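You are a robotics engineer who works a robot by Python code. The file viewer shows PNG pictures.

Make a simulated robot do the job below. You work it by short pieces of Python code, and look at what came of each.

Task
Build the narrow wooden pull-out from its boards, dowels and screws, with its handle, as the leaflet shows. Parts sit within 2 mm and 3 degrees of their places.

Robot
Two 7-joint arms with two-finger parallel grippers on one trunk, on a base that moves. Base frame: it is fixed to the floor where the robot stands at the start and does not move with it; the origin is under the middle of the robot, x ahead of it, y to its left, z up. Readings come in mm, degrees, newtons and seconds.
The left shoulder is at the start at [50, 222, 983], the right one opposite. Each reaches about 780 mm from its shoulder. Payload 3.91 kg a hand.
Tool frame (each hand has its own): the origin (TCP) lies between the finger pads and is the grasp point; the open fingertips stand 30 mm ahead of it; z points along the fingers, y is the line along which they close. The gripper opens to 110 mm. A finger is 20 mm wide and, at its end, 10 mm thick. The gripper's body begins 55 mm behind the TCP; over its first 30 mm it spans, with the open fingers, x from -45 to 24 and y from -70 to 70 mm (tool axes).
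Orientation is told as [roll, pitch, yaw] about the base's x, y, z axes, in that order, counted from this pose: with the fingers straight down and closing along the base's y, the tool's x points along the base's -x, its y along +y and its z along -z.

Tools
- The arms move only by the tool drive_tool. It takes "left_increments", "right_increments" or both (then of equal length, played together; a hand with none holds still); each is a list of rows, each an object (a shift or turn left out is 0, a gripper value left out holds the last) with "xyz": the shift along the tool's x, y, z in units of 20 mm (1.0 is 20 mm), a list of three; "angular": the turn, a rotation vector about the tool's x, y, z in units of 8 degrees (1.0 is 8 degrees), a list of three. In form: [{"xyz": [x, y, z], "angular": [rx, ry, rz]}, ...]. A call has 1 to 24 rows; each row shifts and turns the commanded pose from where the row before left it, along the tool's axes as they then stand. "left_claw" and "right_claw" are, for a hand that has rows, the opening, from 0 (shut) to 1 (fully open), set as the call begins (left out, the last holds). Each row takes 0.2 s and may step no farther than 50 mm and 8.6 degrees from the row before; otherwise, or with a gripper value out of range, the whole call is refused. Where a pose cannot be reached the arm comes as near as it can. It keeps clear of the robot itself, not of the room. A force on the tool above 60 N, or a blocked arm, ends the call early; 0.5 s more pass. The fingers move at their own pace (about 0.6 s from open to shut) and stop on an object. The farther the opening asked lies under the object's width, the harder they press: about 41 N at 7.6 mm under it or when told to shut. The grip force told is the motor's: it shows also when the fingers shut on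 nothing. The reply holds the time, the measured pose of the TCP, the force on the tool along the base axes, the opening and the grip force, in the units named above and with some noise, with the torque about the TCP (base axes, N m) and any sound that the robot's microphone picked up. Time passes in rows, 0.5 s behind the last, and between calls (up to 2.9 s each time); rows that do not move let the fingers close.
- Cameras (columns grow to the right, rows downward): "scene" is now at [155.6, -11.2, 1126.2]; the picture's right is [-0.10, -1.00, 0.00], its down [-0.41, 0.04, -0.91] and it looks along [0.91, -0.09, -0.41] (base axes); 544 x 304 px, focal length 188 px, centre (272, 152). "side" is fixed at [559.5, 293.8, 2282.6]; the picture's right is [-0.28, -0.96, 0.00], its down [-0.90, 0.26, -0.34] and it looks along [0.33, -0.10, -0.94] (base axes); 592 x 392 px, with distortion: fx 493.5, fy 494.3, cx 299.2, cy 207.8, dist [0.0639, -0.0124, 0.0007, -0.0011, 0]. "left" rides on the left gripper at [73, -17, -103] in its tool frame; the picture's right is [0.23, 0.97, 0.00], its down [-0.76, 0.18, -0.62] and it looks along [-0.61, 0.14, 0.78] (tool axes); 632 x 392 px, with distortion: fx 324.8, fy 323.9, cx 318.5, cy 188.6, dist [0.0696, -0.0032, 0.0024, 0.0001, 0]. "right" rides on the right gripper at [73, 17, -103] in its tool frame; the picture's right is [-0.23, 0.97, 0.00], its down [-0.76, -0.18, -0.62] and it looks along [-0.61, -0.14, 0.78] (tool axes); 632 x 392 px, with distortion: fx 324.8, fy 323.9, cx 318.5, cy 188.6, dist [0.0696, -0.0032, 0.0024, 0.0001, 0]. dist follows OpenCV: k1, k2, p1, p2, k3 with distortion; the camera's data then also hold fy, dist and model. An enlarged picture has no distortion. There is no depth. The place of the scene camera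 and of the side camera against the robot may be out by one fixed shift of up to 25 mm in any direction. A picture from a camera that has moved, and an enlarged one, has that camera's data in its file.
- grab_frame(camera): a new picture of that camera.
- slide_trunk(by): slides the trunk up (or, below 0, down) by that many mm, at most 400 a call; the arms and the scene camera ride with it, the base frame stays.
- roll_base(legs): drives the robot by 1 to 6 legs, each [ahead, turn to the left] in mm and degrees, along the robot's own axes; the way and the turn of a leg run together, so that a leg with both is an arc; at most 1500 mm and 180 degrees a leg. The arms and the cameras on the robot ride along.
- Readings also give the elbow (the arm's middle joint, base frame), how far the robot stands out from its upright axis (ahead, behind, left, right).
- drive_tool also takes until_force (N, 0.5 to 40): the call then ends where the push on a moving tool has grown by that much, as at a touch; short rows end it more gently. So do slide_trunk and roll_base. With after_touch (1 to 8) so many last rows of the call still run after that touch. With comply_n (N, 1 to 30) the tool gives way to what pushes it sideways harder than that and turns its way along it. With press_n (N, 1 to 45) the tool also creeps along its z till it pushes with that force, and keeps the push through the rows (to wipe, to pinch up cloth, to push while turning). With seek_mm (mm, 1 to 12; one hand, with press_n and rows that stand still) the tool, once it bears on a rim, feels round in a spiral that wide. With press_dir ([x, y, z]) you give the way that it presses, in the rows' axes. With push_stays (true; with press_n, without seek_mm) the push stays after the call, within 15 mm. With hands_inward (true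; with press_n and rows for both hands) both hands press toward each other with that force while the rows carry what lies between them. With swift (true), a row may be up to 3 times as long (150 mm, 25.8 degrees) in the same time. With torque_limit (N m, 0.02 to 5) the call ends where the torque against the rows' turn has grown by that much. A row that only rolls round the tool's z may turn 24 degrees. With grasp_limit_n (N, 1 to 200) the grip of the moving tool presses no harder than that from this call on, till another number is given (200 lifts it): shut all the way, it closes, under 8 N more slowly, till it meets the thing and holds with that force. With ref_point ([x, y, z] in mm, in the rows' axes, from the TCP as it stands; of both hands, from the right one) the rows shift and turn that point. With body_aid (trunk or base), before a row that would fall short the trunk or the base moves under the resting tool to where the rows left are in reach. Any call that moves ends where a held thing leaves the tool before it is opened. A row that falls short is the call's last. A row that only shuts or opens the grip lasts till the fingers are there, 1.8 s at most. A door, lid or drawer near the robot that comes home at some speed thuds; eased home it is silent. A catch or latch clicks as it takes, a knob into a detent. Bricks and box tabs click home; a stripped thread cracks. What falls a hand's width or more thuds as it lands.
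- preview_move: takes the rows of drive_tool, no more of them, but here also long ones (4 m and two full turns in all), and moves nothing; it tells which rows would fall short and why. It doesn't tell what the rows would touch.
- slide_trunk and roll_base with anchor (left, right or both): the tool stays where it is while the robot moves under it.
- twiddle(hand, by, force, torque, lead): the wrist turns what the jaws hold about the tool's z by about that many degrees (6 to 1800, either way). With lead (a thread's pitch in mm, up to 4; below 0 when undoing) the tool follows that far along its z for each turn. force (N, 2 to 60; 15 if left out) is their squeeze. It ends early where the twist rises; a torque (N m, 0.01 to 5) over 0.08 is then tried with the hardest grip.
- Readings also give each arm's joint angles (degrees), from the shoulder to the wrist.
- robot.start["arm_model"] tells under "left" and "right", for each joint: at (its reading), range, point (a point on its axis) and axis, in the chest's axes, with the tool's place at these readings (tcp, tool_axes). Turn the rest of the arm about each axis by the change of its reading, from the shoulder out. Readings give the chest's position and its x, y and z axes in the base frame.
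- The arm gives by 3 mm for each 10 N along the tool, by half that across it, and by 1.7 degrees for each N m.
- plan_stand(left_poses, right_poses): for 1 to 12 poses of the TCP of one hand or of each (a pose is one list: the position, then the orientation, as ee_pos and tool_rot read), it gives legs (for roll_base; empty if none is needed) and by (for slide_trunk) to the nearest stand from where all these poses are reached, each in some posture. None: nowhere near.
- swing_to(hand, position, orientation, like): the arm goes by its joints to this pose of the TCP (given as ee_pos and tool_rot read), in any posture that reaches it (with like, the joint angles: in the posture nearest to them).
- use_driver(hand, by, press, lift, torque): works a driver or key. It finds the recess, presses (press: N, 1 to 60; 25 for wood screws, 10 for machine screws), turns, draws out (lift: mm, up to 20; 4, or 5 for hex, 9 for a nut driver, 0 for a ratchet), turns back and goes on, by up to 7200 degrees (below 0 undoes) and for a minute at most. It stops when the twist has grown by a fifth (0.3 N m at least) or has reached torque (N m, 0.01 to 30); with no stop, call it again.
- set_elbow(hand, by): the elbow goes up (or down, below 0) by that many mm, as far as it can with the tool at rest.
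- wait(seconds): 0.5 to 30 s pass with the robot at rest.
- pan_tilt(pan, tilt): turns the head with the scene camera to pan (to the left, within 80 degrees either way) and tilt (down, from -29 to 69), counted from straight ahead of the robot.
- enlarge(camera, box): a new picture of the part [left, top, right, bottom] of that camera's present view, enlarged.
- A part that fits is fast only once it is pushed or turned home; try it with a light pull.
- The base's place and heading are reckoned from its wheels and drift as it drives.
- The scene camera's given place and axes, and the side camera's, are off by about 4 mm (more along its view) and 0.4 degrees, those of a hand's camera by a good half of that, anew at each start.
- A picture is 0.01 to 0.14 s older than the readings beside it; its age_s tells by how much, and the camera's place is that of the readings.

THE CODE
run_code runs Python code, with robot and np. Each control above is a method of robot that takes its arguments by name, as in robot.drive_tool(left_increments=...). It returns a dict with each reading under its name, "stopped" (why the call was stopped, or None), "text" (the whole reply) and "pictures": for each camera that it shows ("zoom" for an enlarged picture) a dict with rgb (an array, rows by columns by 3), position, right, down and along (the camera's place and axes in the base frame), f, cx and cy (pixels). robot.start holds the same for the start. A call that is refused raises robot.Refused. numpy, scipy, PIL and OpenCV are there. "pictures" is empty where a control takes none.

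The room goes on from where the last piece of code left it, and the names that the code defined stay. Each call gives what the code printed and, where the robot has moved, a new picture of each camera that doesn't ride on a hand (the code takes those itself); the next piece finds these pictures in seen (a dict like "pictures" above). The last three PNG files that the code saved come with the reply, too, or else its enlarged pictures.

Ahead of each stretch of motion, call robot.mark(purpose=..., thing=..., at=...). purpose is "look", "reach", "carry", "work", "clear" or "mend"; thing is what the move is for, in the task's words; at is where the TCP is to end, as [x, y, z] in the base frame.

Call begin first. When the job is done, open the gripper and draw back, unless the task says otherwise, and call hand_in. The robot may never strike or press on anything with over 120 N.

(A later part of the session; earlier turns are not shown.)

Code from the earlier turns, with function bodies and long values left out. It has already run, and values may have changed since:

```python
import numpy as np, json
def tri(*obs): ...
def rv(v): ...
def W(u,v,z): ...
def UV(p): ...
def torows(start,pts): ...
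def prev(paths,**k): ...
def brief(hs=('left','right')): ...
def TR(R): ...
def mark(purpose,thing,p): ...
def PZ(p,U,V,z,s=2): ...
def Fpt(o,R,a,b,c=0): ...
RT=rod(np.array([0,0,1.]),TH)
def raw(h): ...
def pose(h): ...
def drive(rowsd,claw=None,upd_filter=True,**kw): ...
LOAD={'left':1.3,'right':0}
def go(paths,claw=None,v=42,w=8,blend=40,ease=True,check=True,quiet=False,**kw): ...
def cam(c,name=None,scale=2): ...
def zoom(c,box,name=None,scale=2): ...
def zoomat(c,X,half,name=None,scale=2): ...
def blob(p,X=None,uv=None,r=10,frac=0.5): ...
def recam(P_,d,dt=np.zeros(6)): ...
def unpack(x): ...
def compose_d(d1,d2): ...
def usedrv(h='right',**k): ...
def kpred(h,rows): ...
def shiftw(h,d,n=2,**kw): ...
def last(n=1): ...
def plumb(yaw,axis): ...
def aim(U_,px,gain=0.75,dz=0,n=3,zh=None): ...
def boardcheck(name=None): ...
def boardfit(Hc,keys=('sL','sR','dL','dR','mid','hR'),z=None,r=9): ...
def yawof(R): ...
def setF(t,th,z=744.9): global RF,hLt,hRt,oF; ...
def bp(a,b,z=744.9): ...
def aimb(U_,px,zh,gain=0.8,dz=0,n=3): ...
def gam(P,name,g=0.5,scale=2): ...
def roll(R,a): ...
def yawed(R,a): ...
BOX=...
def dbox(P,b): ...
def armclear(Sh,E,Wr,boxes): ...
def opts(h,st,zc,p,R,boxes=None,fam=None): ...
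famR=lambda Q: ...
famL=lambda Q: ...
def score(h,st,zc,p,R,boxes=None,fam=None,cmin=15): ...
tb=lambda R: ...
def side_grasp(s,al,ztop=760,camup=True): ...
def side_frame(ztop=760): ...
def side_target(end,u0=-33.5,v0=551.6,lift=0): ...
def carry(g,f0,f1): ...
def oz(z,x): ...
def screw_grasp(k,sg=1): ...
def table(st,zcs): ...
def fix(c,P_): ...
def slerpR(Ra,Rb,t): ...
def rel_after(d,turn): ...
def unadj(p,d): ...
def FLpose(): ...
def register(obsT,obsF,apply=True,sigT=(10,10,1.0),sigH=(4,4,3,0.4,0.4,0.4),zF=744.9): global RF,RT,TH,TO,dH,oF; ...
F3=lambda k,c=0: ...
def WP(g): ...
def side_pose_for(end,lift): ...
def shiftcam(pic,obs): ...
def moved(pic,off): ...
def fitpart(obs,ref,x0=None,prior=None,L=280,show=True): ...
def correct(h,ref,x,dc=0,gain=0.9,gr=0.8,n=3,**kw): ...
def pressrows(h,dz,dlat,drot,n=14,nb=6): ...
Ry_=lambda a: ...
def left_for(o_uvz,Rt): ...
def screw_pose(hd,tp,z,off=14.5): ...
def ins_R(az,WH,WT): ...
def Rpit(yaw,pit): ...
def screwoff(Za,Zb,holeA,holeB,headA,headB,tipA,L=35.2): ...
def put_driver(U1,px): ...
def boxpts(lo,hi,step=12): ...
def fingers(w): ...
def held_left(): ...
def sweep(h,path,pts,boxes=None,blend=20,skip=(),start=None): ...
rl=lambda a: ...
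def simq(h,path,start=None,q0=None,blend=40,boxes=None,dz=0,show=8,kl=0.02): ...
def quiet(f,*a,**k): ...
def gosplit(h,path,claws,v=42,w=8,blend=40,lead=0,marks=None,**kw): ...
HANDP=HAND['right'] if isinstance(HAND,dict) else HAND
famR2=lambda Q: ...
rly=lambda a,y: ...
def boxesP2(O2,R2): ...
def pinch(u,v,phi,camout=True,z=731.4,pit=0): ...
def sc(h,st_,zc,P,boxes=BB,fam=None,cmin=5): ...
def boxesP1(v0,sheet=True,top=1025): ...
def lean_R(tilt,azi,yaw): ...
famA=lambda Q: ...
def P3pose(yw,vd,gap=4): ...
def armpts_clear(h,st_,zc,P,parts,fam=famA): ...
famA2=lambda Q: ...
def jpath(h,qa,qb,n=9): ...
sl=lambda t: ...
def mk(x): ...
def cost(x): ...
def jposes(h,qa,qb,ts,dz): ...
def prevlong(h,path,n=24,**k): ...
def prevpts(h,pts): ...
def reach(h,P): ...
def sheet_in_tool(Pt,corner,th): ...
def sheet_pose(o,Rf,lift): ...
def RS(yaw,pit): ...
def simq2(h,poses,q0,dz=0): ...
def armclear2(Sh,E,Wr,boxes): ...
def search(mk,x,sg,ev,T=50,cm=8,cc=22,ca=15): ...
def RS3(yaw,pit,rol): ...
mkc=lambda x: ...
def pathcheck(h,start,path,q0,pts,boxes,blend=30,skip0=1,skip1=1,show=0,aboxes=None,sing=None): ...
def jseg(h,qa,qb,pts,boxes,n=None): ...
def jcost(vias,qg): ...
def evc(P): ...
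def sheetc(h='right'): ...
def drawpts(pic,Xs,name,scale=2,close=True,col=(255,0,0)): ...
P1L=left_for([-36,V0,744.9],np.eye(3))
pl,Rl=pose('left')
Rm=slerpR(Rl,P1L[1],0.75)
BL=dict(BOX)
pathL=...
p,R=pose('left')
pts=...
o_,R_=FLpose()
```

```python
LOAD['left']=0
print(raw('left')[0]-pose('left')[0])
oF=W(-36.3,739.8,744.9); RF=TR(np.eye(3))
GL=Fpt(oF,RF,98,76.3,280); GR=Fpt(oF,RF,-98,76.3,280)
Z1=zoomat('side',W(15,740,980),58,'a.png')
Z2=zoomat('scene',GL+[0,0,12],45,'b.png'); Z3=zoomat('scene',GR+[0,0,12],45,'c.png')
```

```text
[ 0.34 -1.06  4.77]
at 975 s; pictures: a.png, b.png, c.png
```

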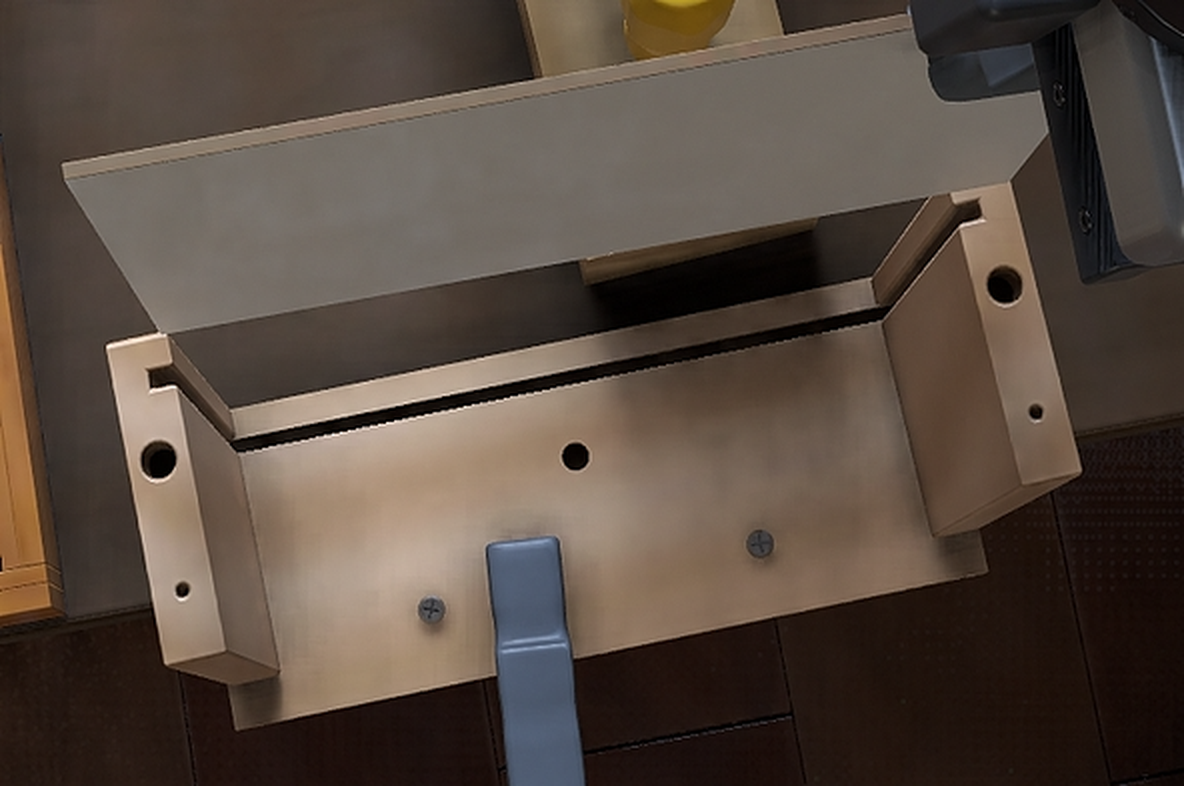

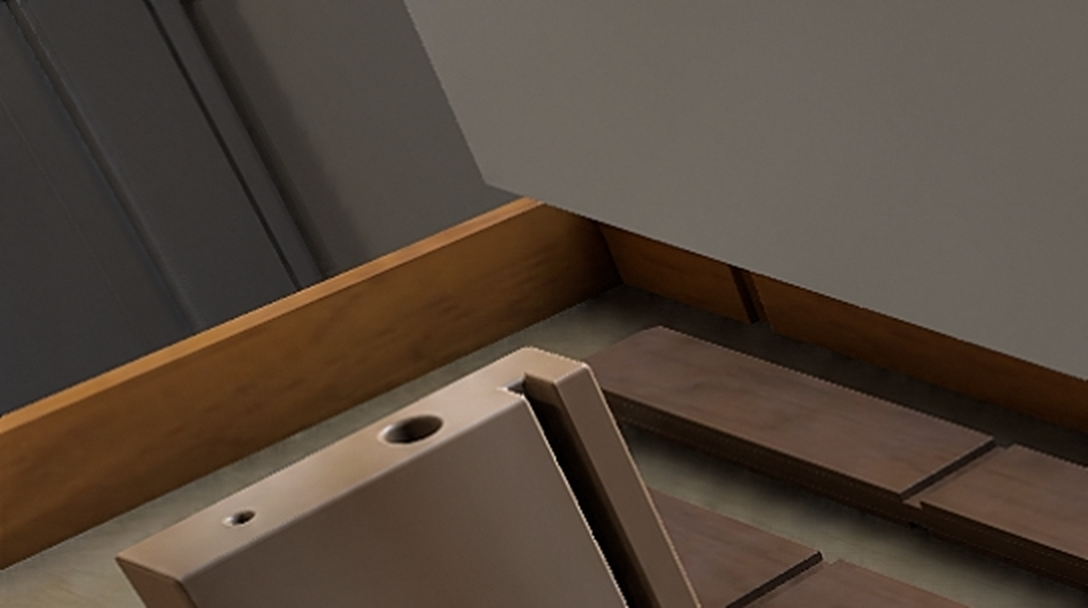

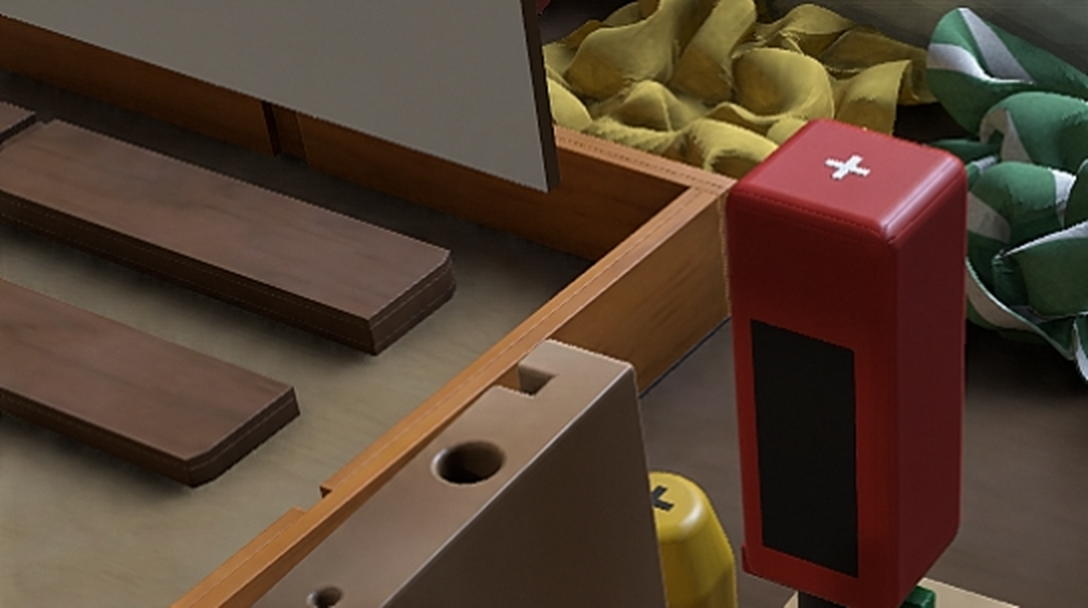

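```python
def T2(*o):
    X,e=tri(*[(p,U/2,V/2) for p,U,V in o]); return UV(X),e
res={}
res['dL']=T2((Z1,158,459.5),(Z2,412,430)); res['sL']=T2((Z1,182.5,590),(Z2,240,518))
res['dR']=T2((Z1,1004,285),(Z3,468,461)); res['sR']=T2((Z1,1035.5,411.5),(Z3,326,597))
res['shL']=T2((Z1,163,333),(Z2,485,183)); res['shR']=T2((Z1,1012,180),(Z3,546,191))
for k,v in res.items(): print(k,v[0].round(1),v[1])
for k,(U,V) in dict(dL=(158,459.5),sL=(182.5,590),dR=(1004,285),sR=(1035.5,411.5)).items(): print(k,PZ(Z1,U,V,1024.9).round(1))
for k,(U,V) in dict(mid=(575.5,456.5),cL=(236,730),cR=(987,572),hL=(431,610),hR=(760,544)).items(): print(k,PZ(Z1,U,V,744.9).round(1))
print([UV(x).round(1) for x in sheetc()]); print('top-left',PZ(Z1,64,180,1349))
print('groove L',[PZ(Z1,U,V,1024.9).round(1) for U,V in [(148,370),(151,393),(171,365),(178,387)]])
print('groove R',[PZ(Z1,U,V,1024.9).round(1) for U,V in [(979,198),(984,220),(954,203),(959,225)]])
```

```text
dL [  14.5  844.7 1024.5] [0.02, 0.02]
sL [ -15.6  843.4 1024.3] [0.02, 0.02]
dR [  19.5  640.4 1024.9] [0.32, 0.32]
sR [ -10.4  639.  1024.3] [0.41, 0.41]
shL [  39.4  837.8 1057.5] [0.16, 0.16]
shR [  39.9  637.5 1055.7] [0.67, 0.67]
dL [  14.4  844.7 1024.9]
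sL [ -15.6  843.4 1024.9]
dR [  19.8  640.2 1024.9]
sR [ -10.1  638.8 1024.9]
mid [ 16.4 740.4 744.9]
cL [-40.9 848.4 744.9]
cR [-35.2 629.6 744.9]
hL [-18.3 788.5 744.9]
hR [-16.5 692.4 744.9]
[array([  40.8,  633.8, 1347. ]), array([  41.6,  636.8, 1056.5]), array([  42. ,  837.2, 1058.6]), array([  41.2,  834.3, 1349.1])]
top-left [  39.3  837.1 1349. ]
groove L [array([  35. ,  844. , 1024.9]), array([  29.7,  844.1, 1024.9]), array([  35.3,  838.5, 1024.9]), array([  30. ,  837.6, 1024.9])]
groove R [array([  40.7,  642. , 1024.9]), array([  35.5,  641.9, 1024.9]), array([  40.6,  648.2, 1024.9]), array([  35.3,  648. , 1024.9])]
at 975 s; pictures: none, as the robot has not moved
```

```python
def about(h,Xuvz,duvz,rot_uvz,n=6,ease=True):
    "poses that shift the point X (table) by d and turn the tool about it by the rotation vector rot (deg, table axes)"
    p,R=pose(h); X=W(*Xuvz); out=[]
    for k in range(1,n+1):
        f=k/n; f=f*f*(3-2*f) if ease and n>2 else f
        M=rv(RT@np.array(rot_uvz,float)*f); out.append((X+M@(p-X)+RT@np.array(duvz,float)*f,M@R))
    return out
mark('carry','bottom sheet',sheet_pose(oF,RF,0)[0])
pts=about('right',(41.15,737.65,1056.6),(-5.7,5.2,-27.5),(-0.55,-0.5,1.47),n=6)
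print(prevpts('right',pts))
r=drive({'right':torows(pose('right'),pts)}); brief(['right']); print(r['text'][-200:])
Z1=zoomat('side',W(15,740,1000),58,'a.png')
GL=W(32.4,843,1024.9); GR=W(38.1,643,1024.9)
Z2=zoomat('scene',GL,30,'b.png'); Z3=zoomat('scene',GR,30,'c.png')
```

```text
every row is in reach
right: uvz [  33.97  667.23 1321.05] z_ax [-0.    0.24 -0.97] x_ax [ 0.03 -0.97 -0.24] F [-0.63  0.34 -1.4 ] T [-0.11  0.   -0.02] w 2.6 g 40.6
    q [148.2, 35.9, -96.3, 79.4, -52.5, 111.8, -150.9] elbow [ 154.34  420.28 1331.8 ]
tands out: [462.0, 293.0, 343.0, 446.0]
chest position: [354.2, -76.3, 1118.6]
chest axes: [[0.4374, 0.8993, 0.0003], [-0.8993, 0.4374, -0.0002], [-0.0003, -0.0001, 1.0]]
head pan, tilt: [-39.9, 43.9]
at 977 s; pictures: scene, side, a.png, b.png, c.png
```

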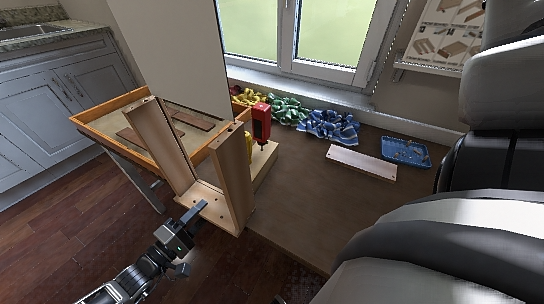

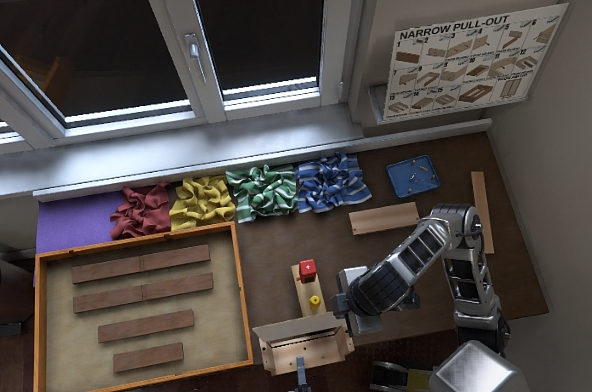

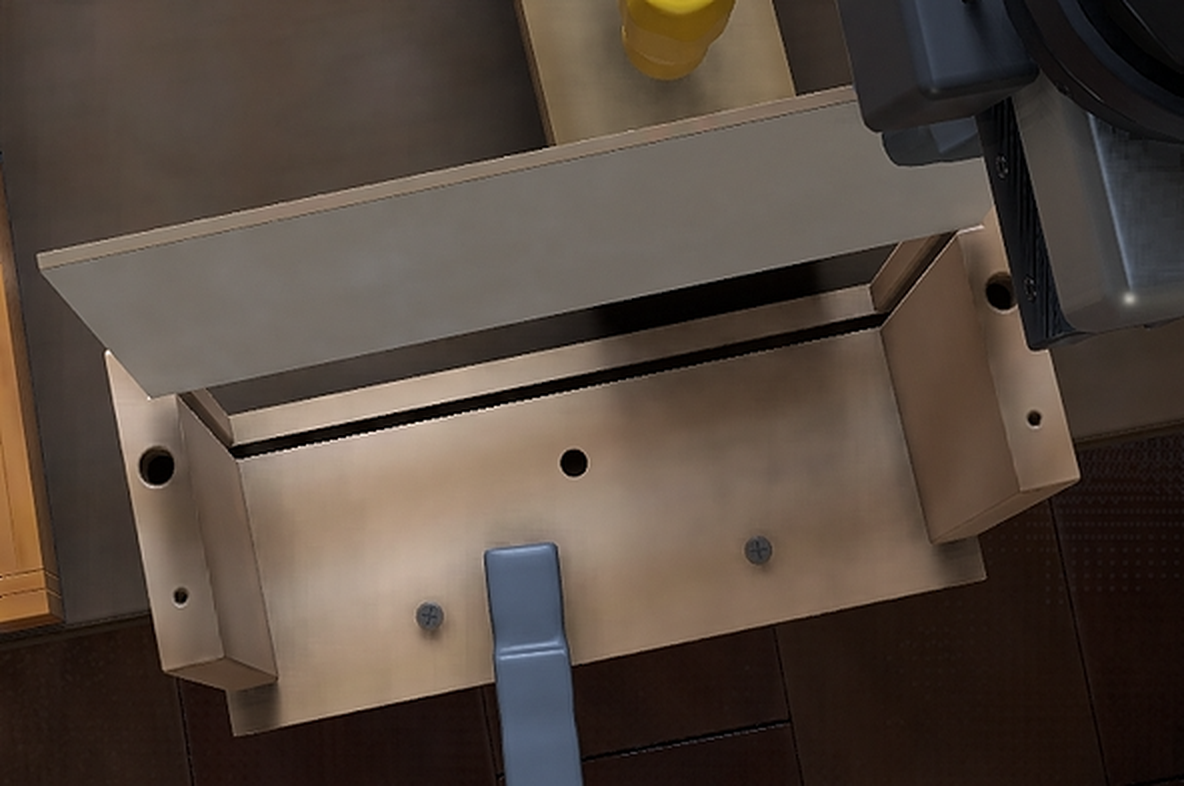

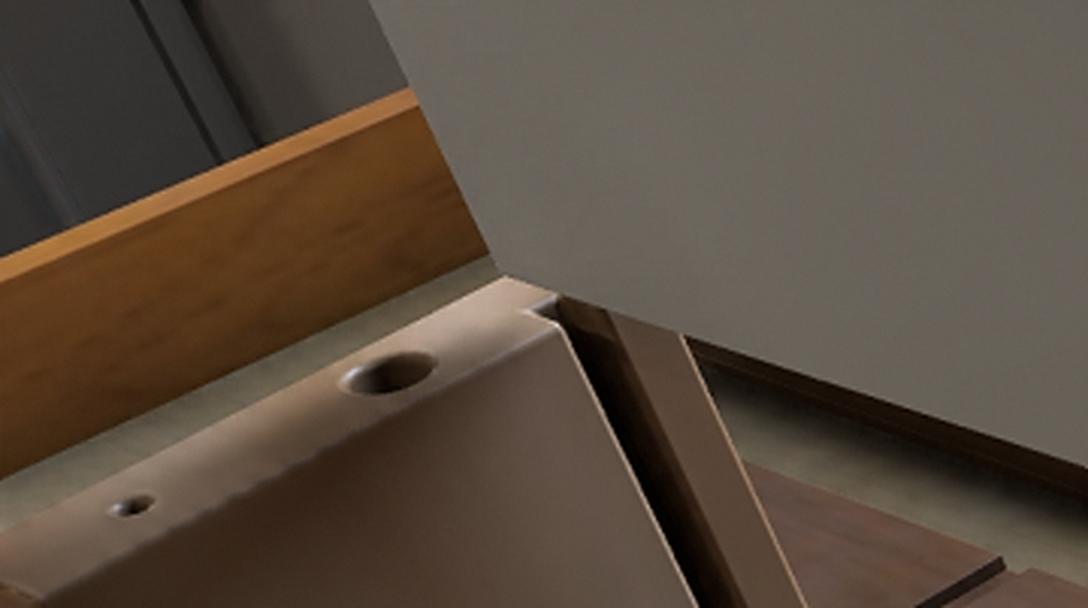

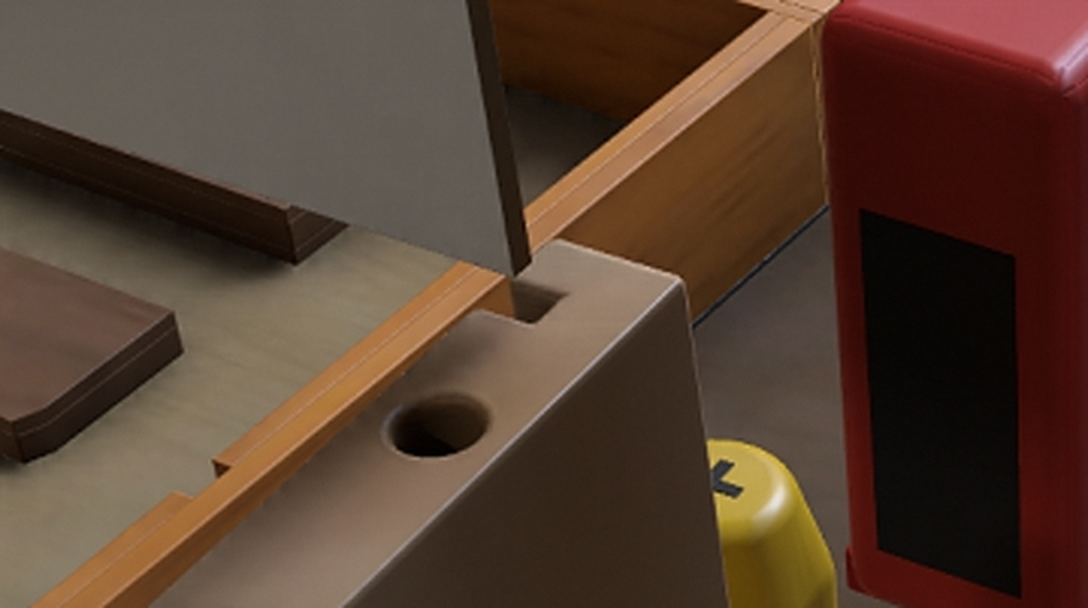

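```python
Z4=zoomat('side',GL,16,'a.png'); Z5=zoomat('side',GR,16,'b.png')
```

```text
at 979 s; pictures: a.png, b.png
```

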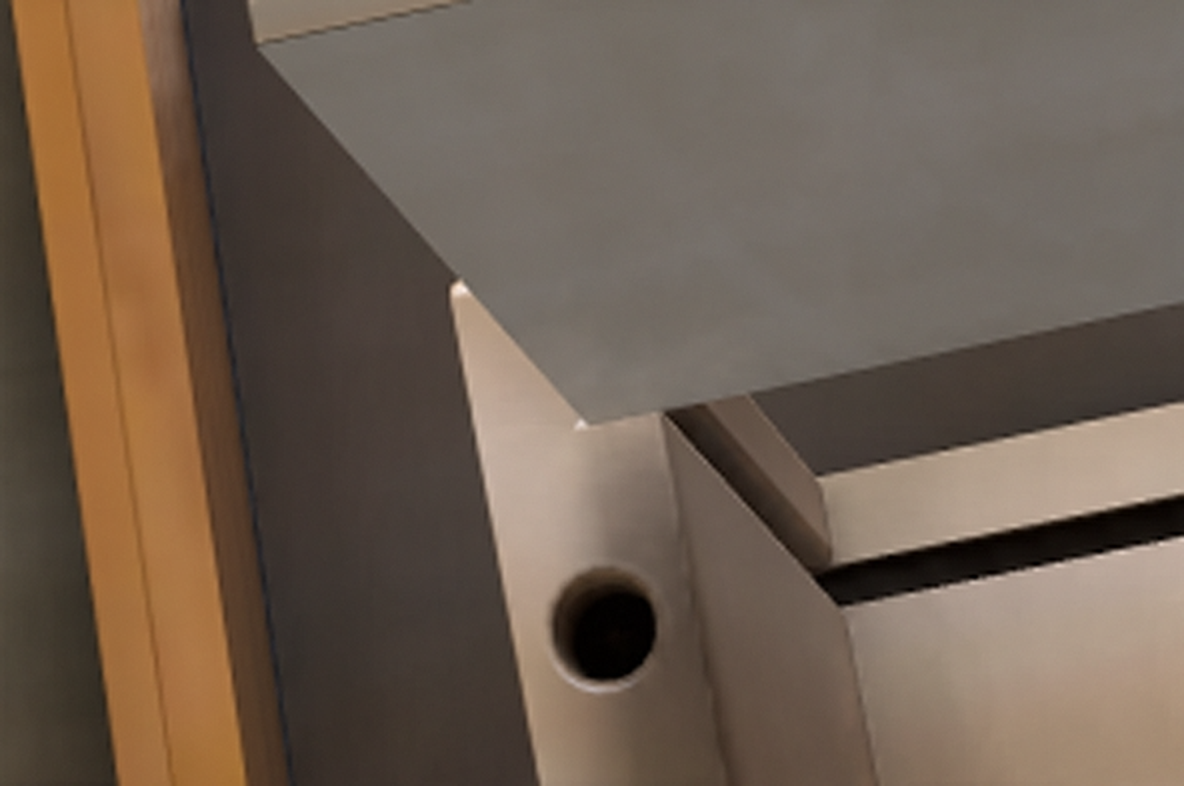

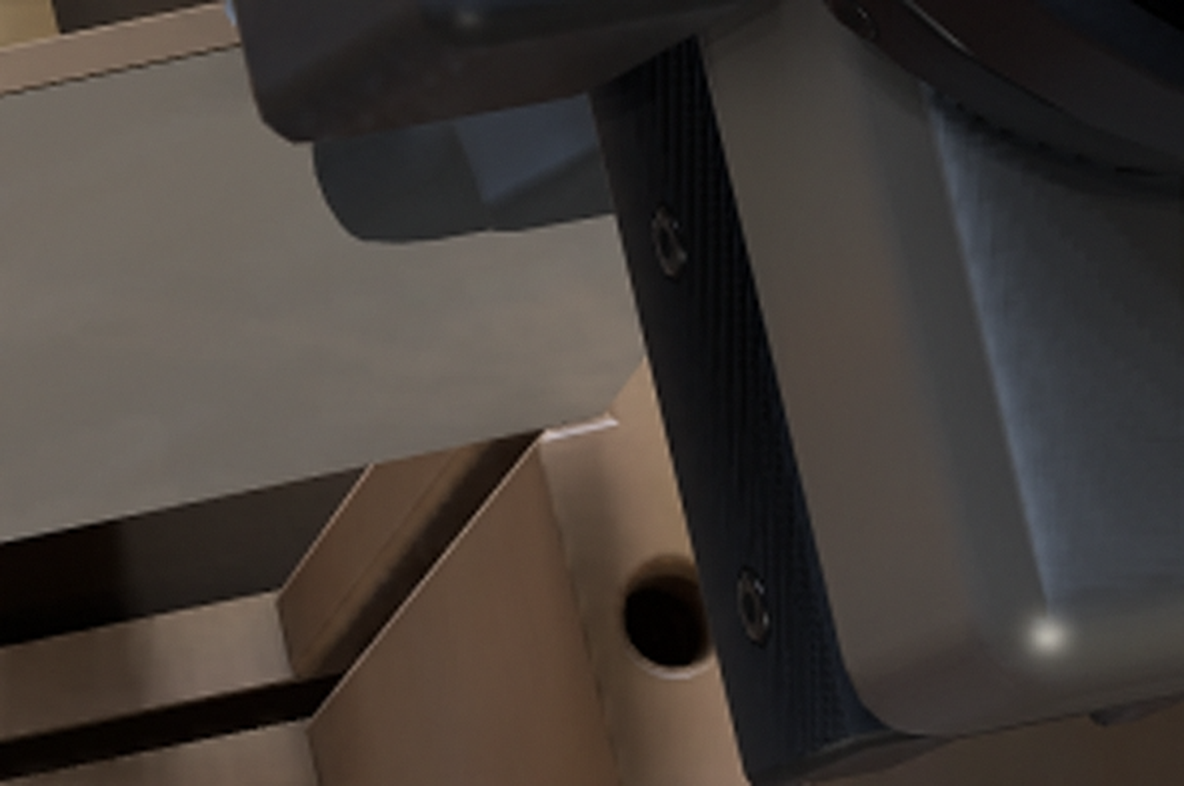

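```python
for k,o in dict(shL=((Z4,589,424),(Z2,501,275)),gL=((Z4,574,431),(Z2,519,313)),dL=((Z4,603,629),(Z2,388,373)),shR=((Z5,609,413),(Z3,513,277)),gR=((Z5,618,424),(Z3,533,325)),dR=((Z5,672,615),(Z3,437,426))).items():
    X,e=T2(*o); print(k,X.round(2),e,'side only',PZ(*o[0],X[2]).round(2))
print('top-left',PZ(Z4,258,44,1319.5))
```

```text
shL [  29.63  843.3  1029.58] [0.05, 0.05] side only [  29.68  843.28 1029.58]
gL [  30.01  844.71 1024.41] [0.22, 0.22] side only [  29.81  844.8  1024.41]
dL [  14.36  844.74 1024.61] [0.01, 0.01] side only [  14.34  844.75 1024.61]
shR [  35.28  642.83 1029.89] [0.51, 0.51] side only [  35.66  642.49 1029.89]
gR [  34.99  641.54 1025.11] [0.2, 0.2] side only [  35.14  641.41 1025.11]
dR [  19.49  640.29 1024.46] [0.32, 0.32] side only [  19.74  640.09 1024.46]
top-left [  29.27  845.02 1319.5 ]
at 979 s; pictures: none, as the robot has not moved
```

```python
cax=np.array([-2.9/280,2/280*0.3,1.0])
p,R=pose('right')
pts=[(p+RT@(np.array([1.1,0,0])*min(1,k/2)-cax*2.0*k),R) for k in range(1,8)]
r=drive({'right':torows((p,R),pts)},until_force=3); brief(['right'])
Z4=zoomat('side',GL,16,'a.png'); Z2=zoomat('scene',GL,30,'b.png'); Z3=zoomat('scene',GR,30,'c.png')
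```

```text
STOPPED stopped in row 6 (right hand): the force on the tool changed by as much as was asked; the 
right: uvz [  35.11  667.15 1315.11] z_ax [-0.    0.25 -0.97] x_ax [ 0.03 -0.97 -0.25] F [ 0.36 -0.67  0.8 ] T [ 0.07 -0.   -0.01] w 2.6 g 41.0
    q [147.8, 36.9, -96.1, 81.1, -52.9, 111.1, -150.4] elbow [ 160.32  419.62 1331.2 ]
at 984 s; pictures: scene, side, a.png, b.png, c.png
```

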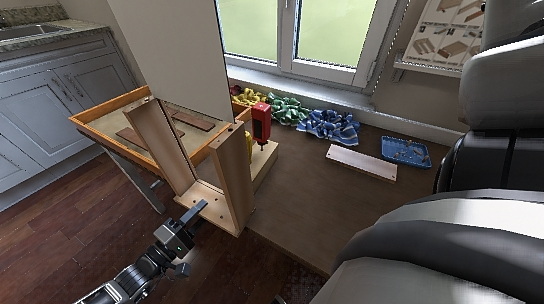

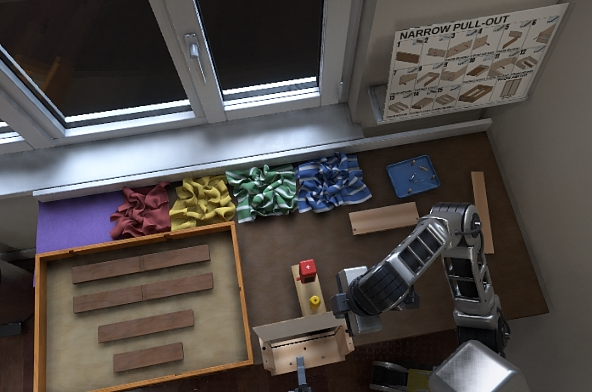

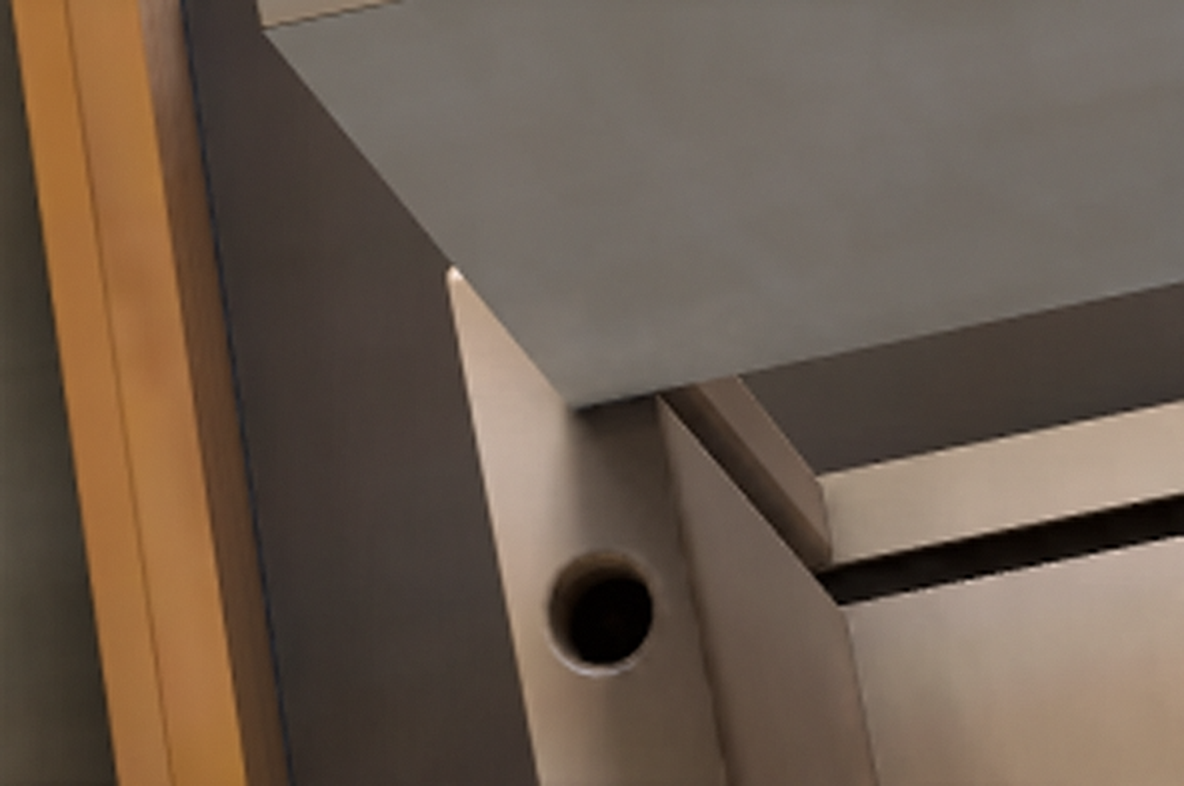

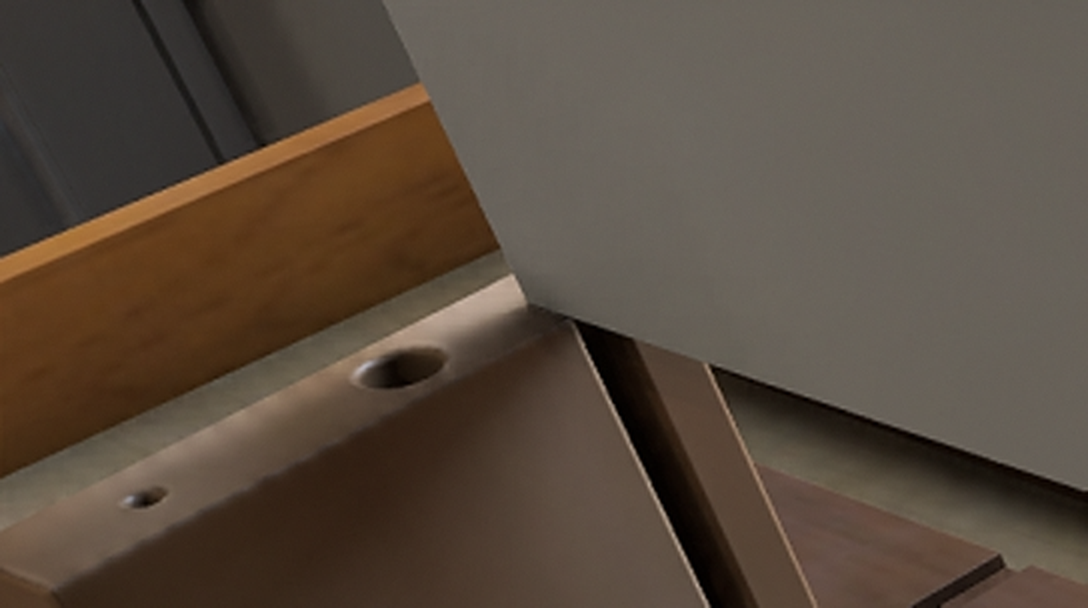

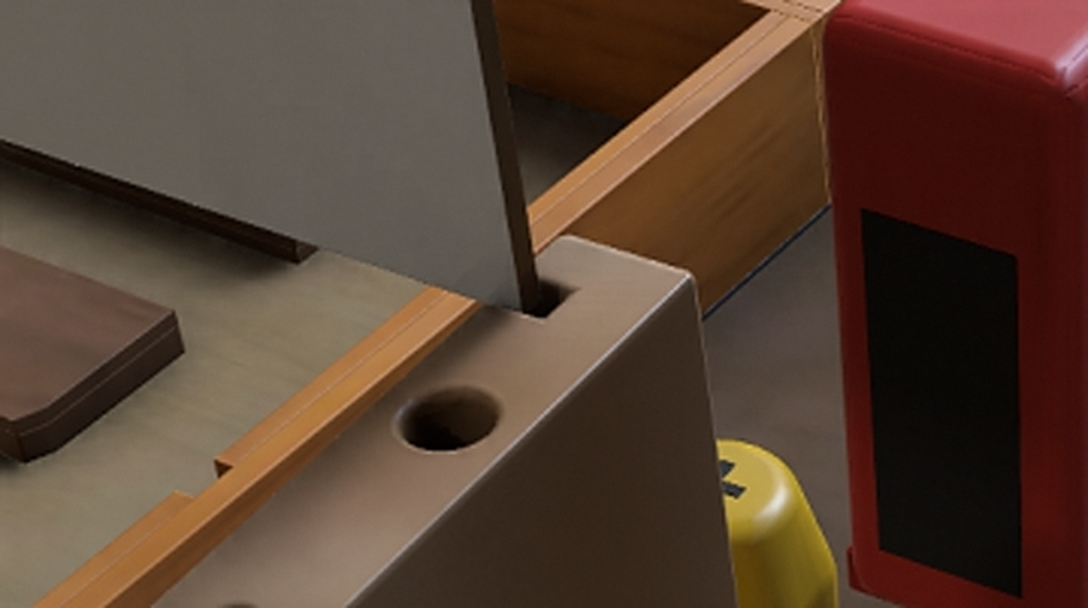

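```python
p,R=pose('right')
D=[(0.4,-0.7,0.7),(0.8,-1.5,0.7),(0.8,-1.5,-0.5),(0.8,-1.5,-2),(0.8,-1.5,-4),(0.8,-1.5,-6),(0.8,-1.5,-8),(0.8,-1.5,-10)]
pts=[(p+RT@np.array(d),R) for d in D]
r=drive({'right':torows((p,R),pts)},until_force=3); brief(['right'])
Z4=zoomat('side',GL,16,'a.png'); Z2=zoomat('scene',GL,30,'b.png'); Z3=zoomat('scene',GR,30,'c.png')
```

```text
STOPPED stopped in row 5 (right hand): the force on the tool changed by as much as was asked; the 
right: uvz [  35.72  665.75 1314.69] z_ax [-0.    0.25 -0.97] x_ax [ 0.03 -0.97 -0.25] F [ 0.21 -0.08 -0.6 ] T [ 0.07 -0.01 -0.01] w 2.6 g 41.1
    q [147.9, 37.3, -95.9, 81.6, -53.0, 111.0, -150.1] elbow [ 159.61  419.75 1328.9 ]
at 988 s; pictures: scene, side, a.png, b.png, c.png
```

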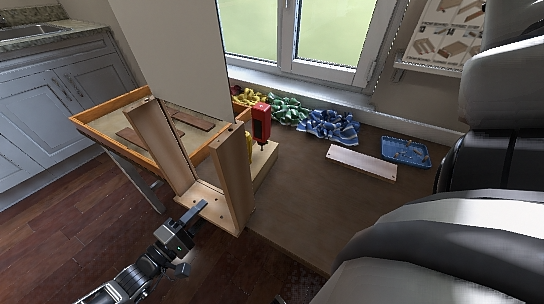

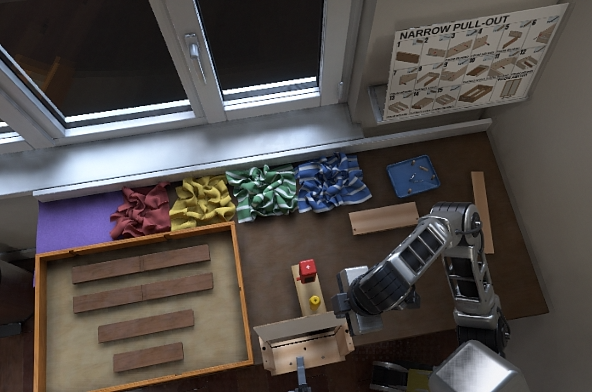

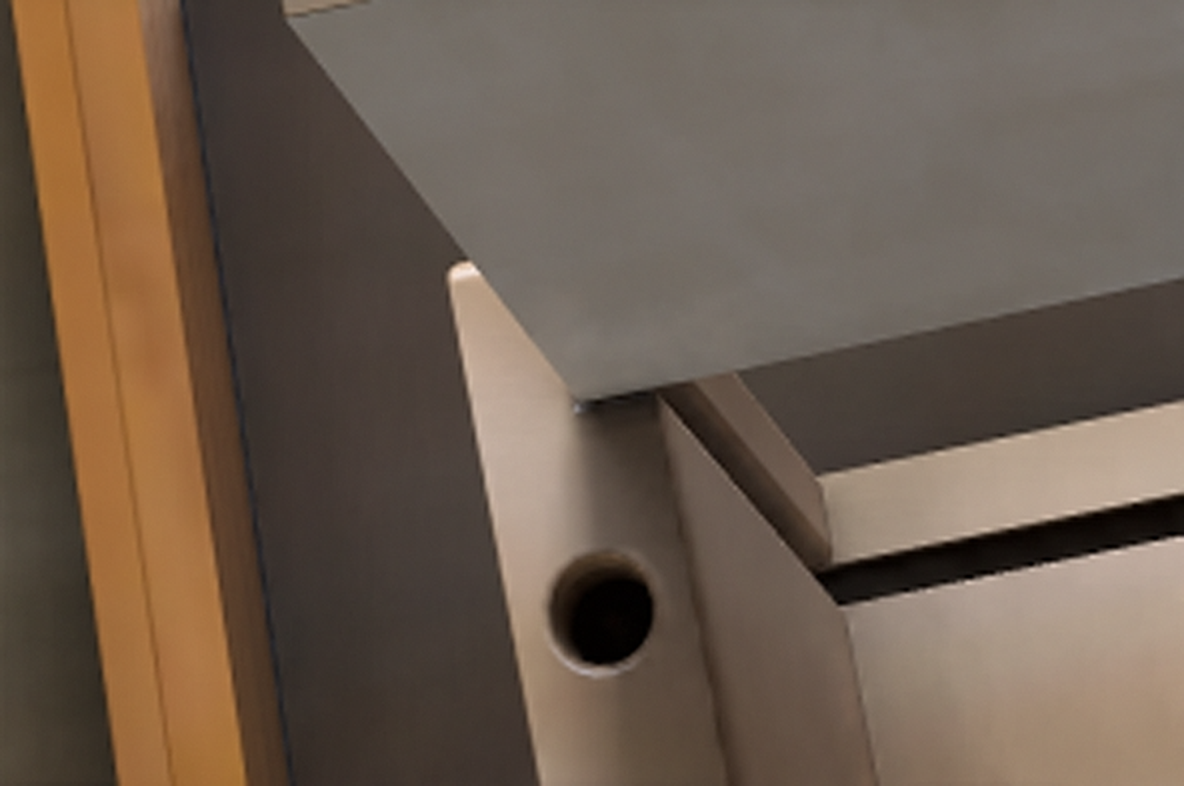

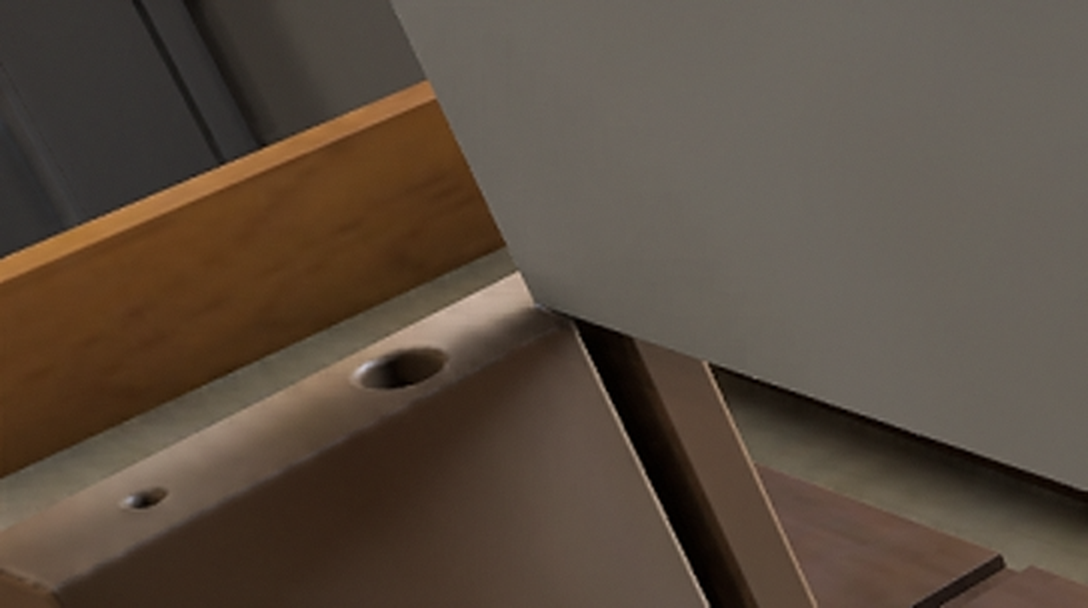

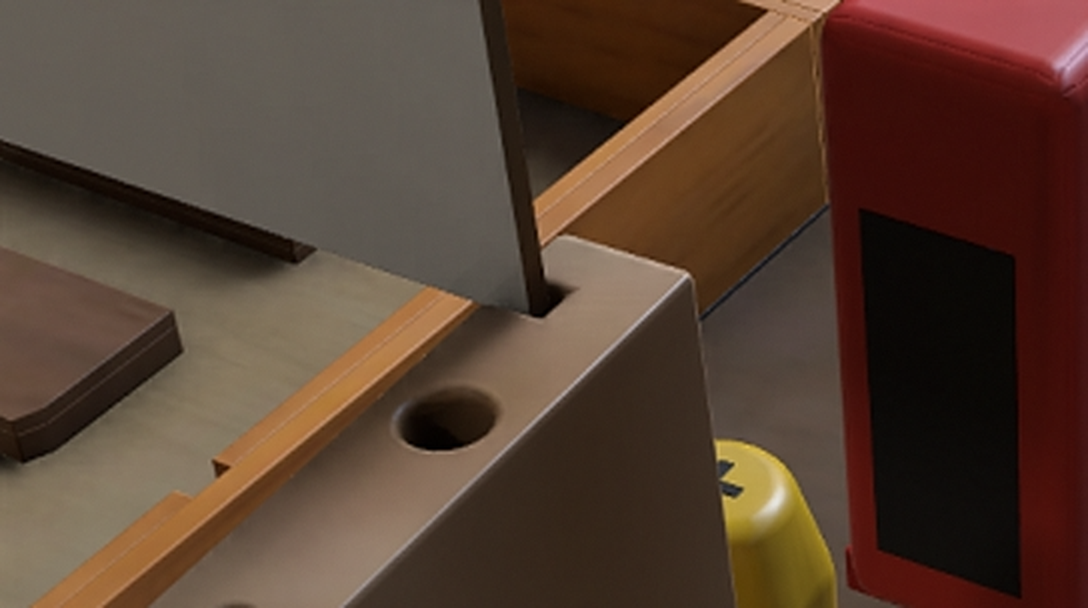

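```python
Z6=zoomat('right',GL,30,'a.png')
Z5=zoomat('side',GR,16,'b.png')
for k,o in dict(shL=((Z4,583,402),(Z2,538,305)),gL=((Z4,572,414),(Z2,529,309)),dL=((Z4,600,613),(Z2,399,368))).items():
    X,e=T2(*o); print(k,X.round(2),e,'side only',PZ(*o[0],X[2]).round(2))
print(UV(Z6['position']))
```

```text
shL [  31.95  843.71 1024.78] [0.09, 0.09] side only [  31.87  843.75 1024.78]
gL [  31.27  844.71 1024.33] [0.14, 0.14] side only [  31.14  844.77 1024.33]
dL [  15.62  844.8  1024.57] [0.02, 0.02] side only [  15.6   844.81 1024.57]
[  18.35  570.57 1395.67]
at 990 s; pictures: a.png, b.png
```

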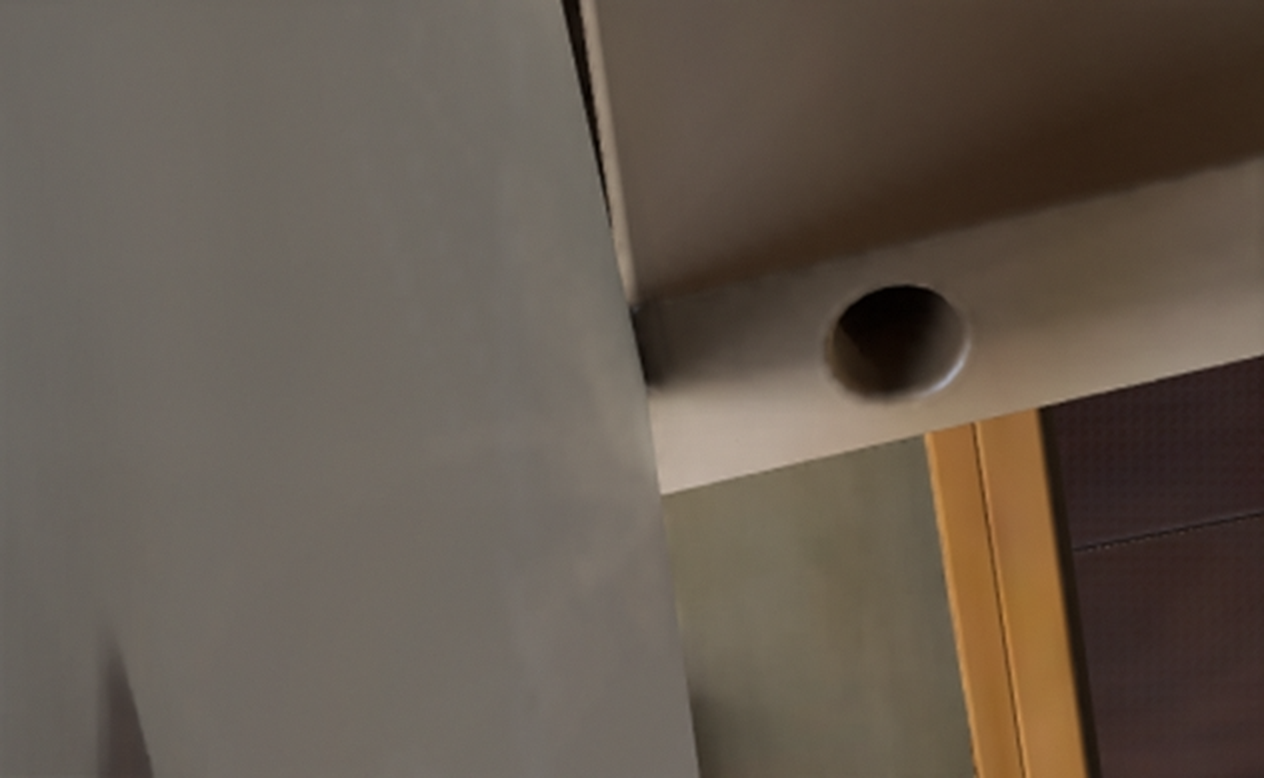

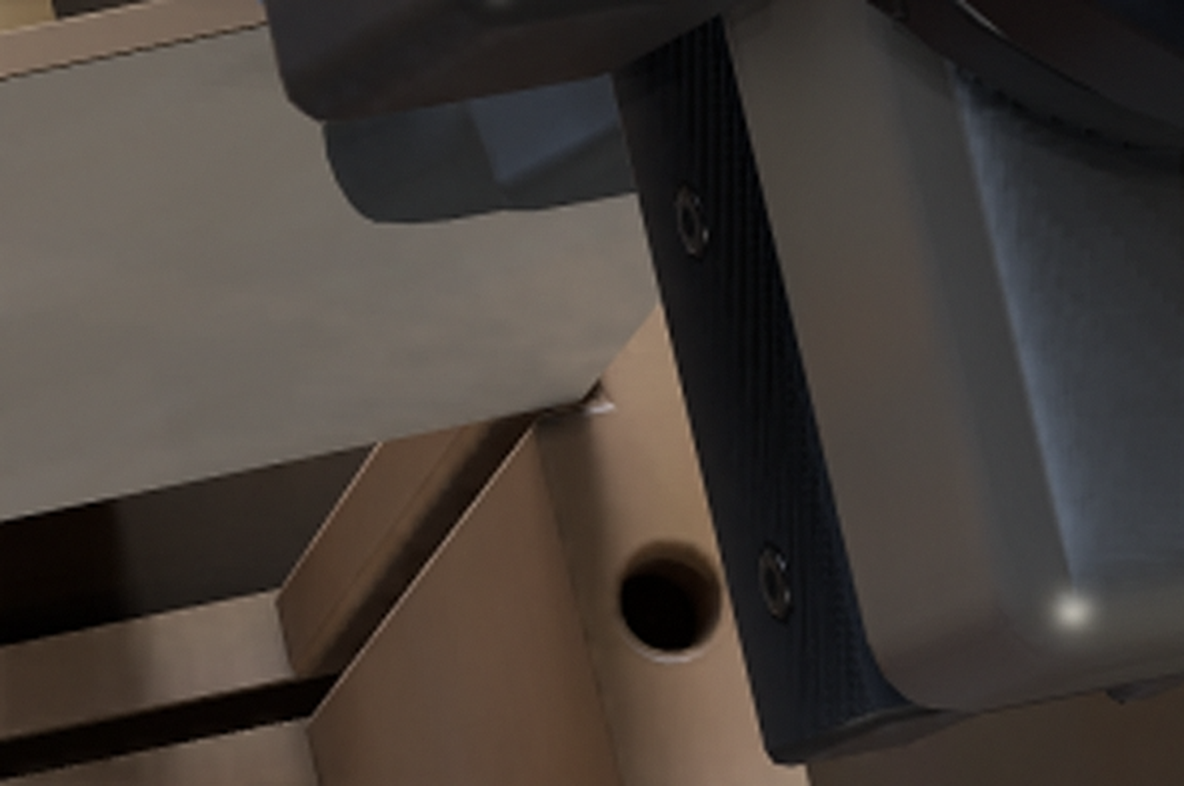

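```python
p,R=pose('right')
D=[(0.15,-1.0,0.3),(0.3,-2.0,0.3),(0.3,-2.2,-0.5),(0.3,-2.2,-2),(0.3,-2.2,-4),(0.3,-2.0,-6),(0.3,-1.8,-9),(0.3,-1.6,-13)]
pts=[(p+RT@np.array(d),R) for d in D]
r=drive({'right':torows((p,R),pts)},until_force=4); brief(['right'])
Z4=zoomat('side',GL,16,'a.png'); Z2=zoomat('scene',GL,30,'b.png'); Z3=zoomat('scene',GR,30,'c.png')
```

```text
right: uvz [  36.42  664.98 1301.71] z_ax [ 0.    0.25 -0.97] x_ax [ 0.03 -0.97 -0.25] F [-0.22  1.39 -1.  ] T [0.14 0.04 0.02] w 2.6 g 40.7
    q [147.0, 38.9, -95.8, 84.9, -53.4, 109.8, -149.0] elbow [ 167.82  416.58 1321.8 ]
at 995 s; pictures: scene, side, a.png, b.png, c.png
```

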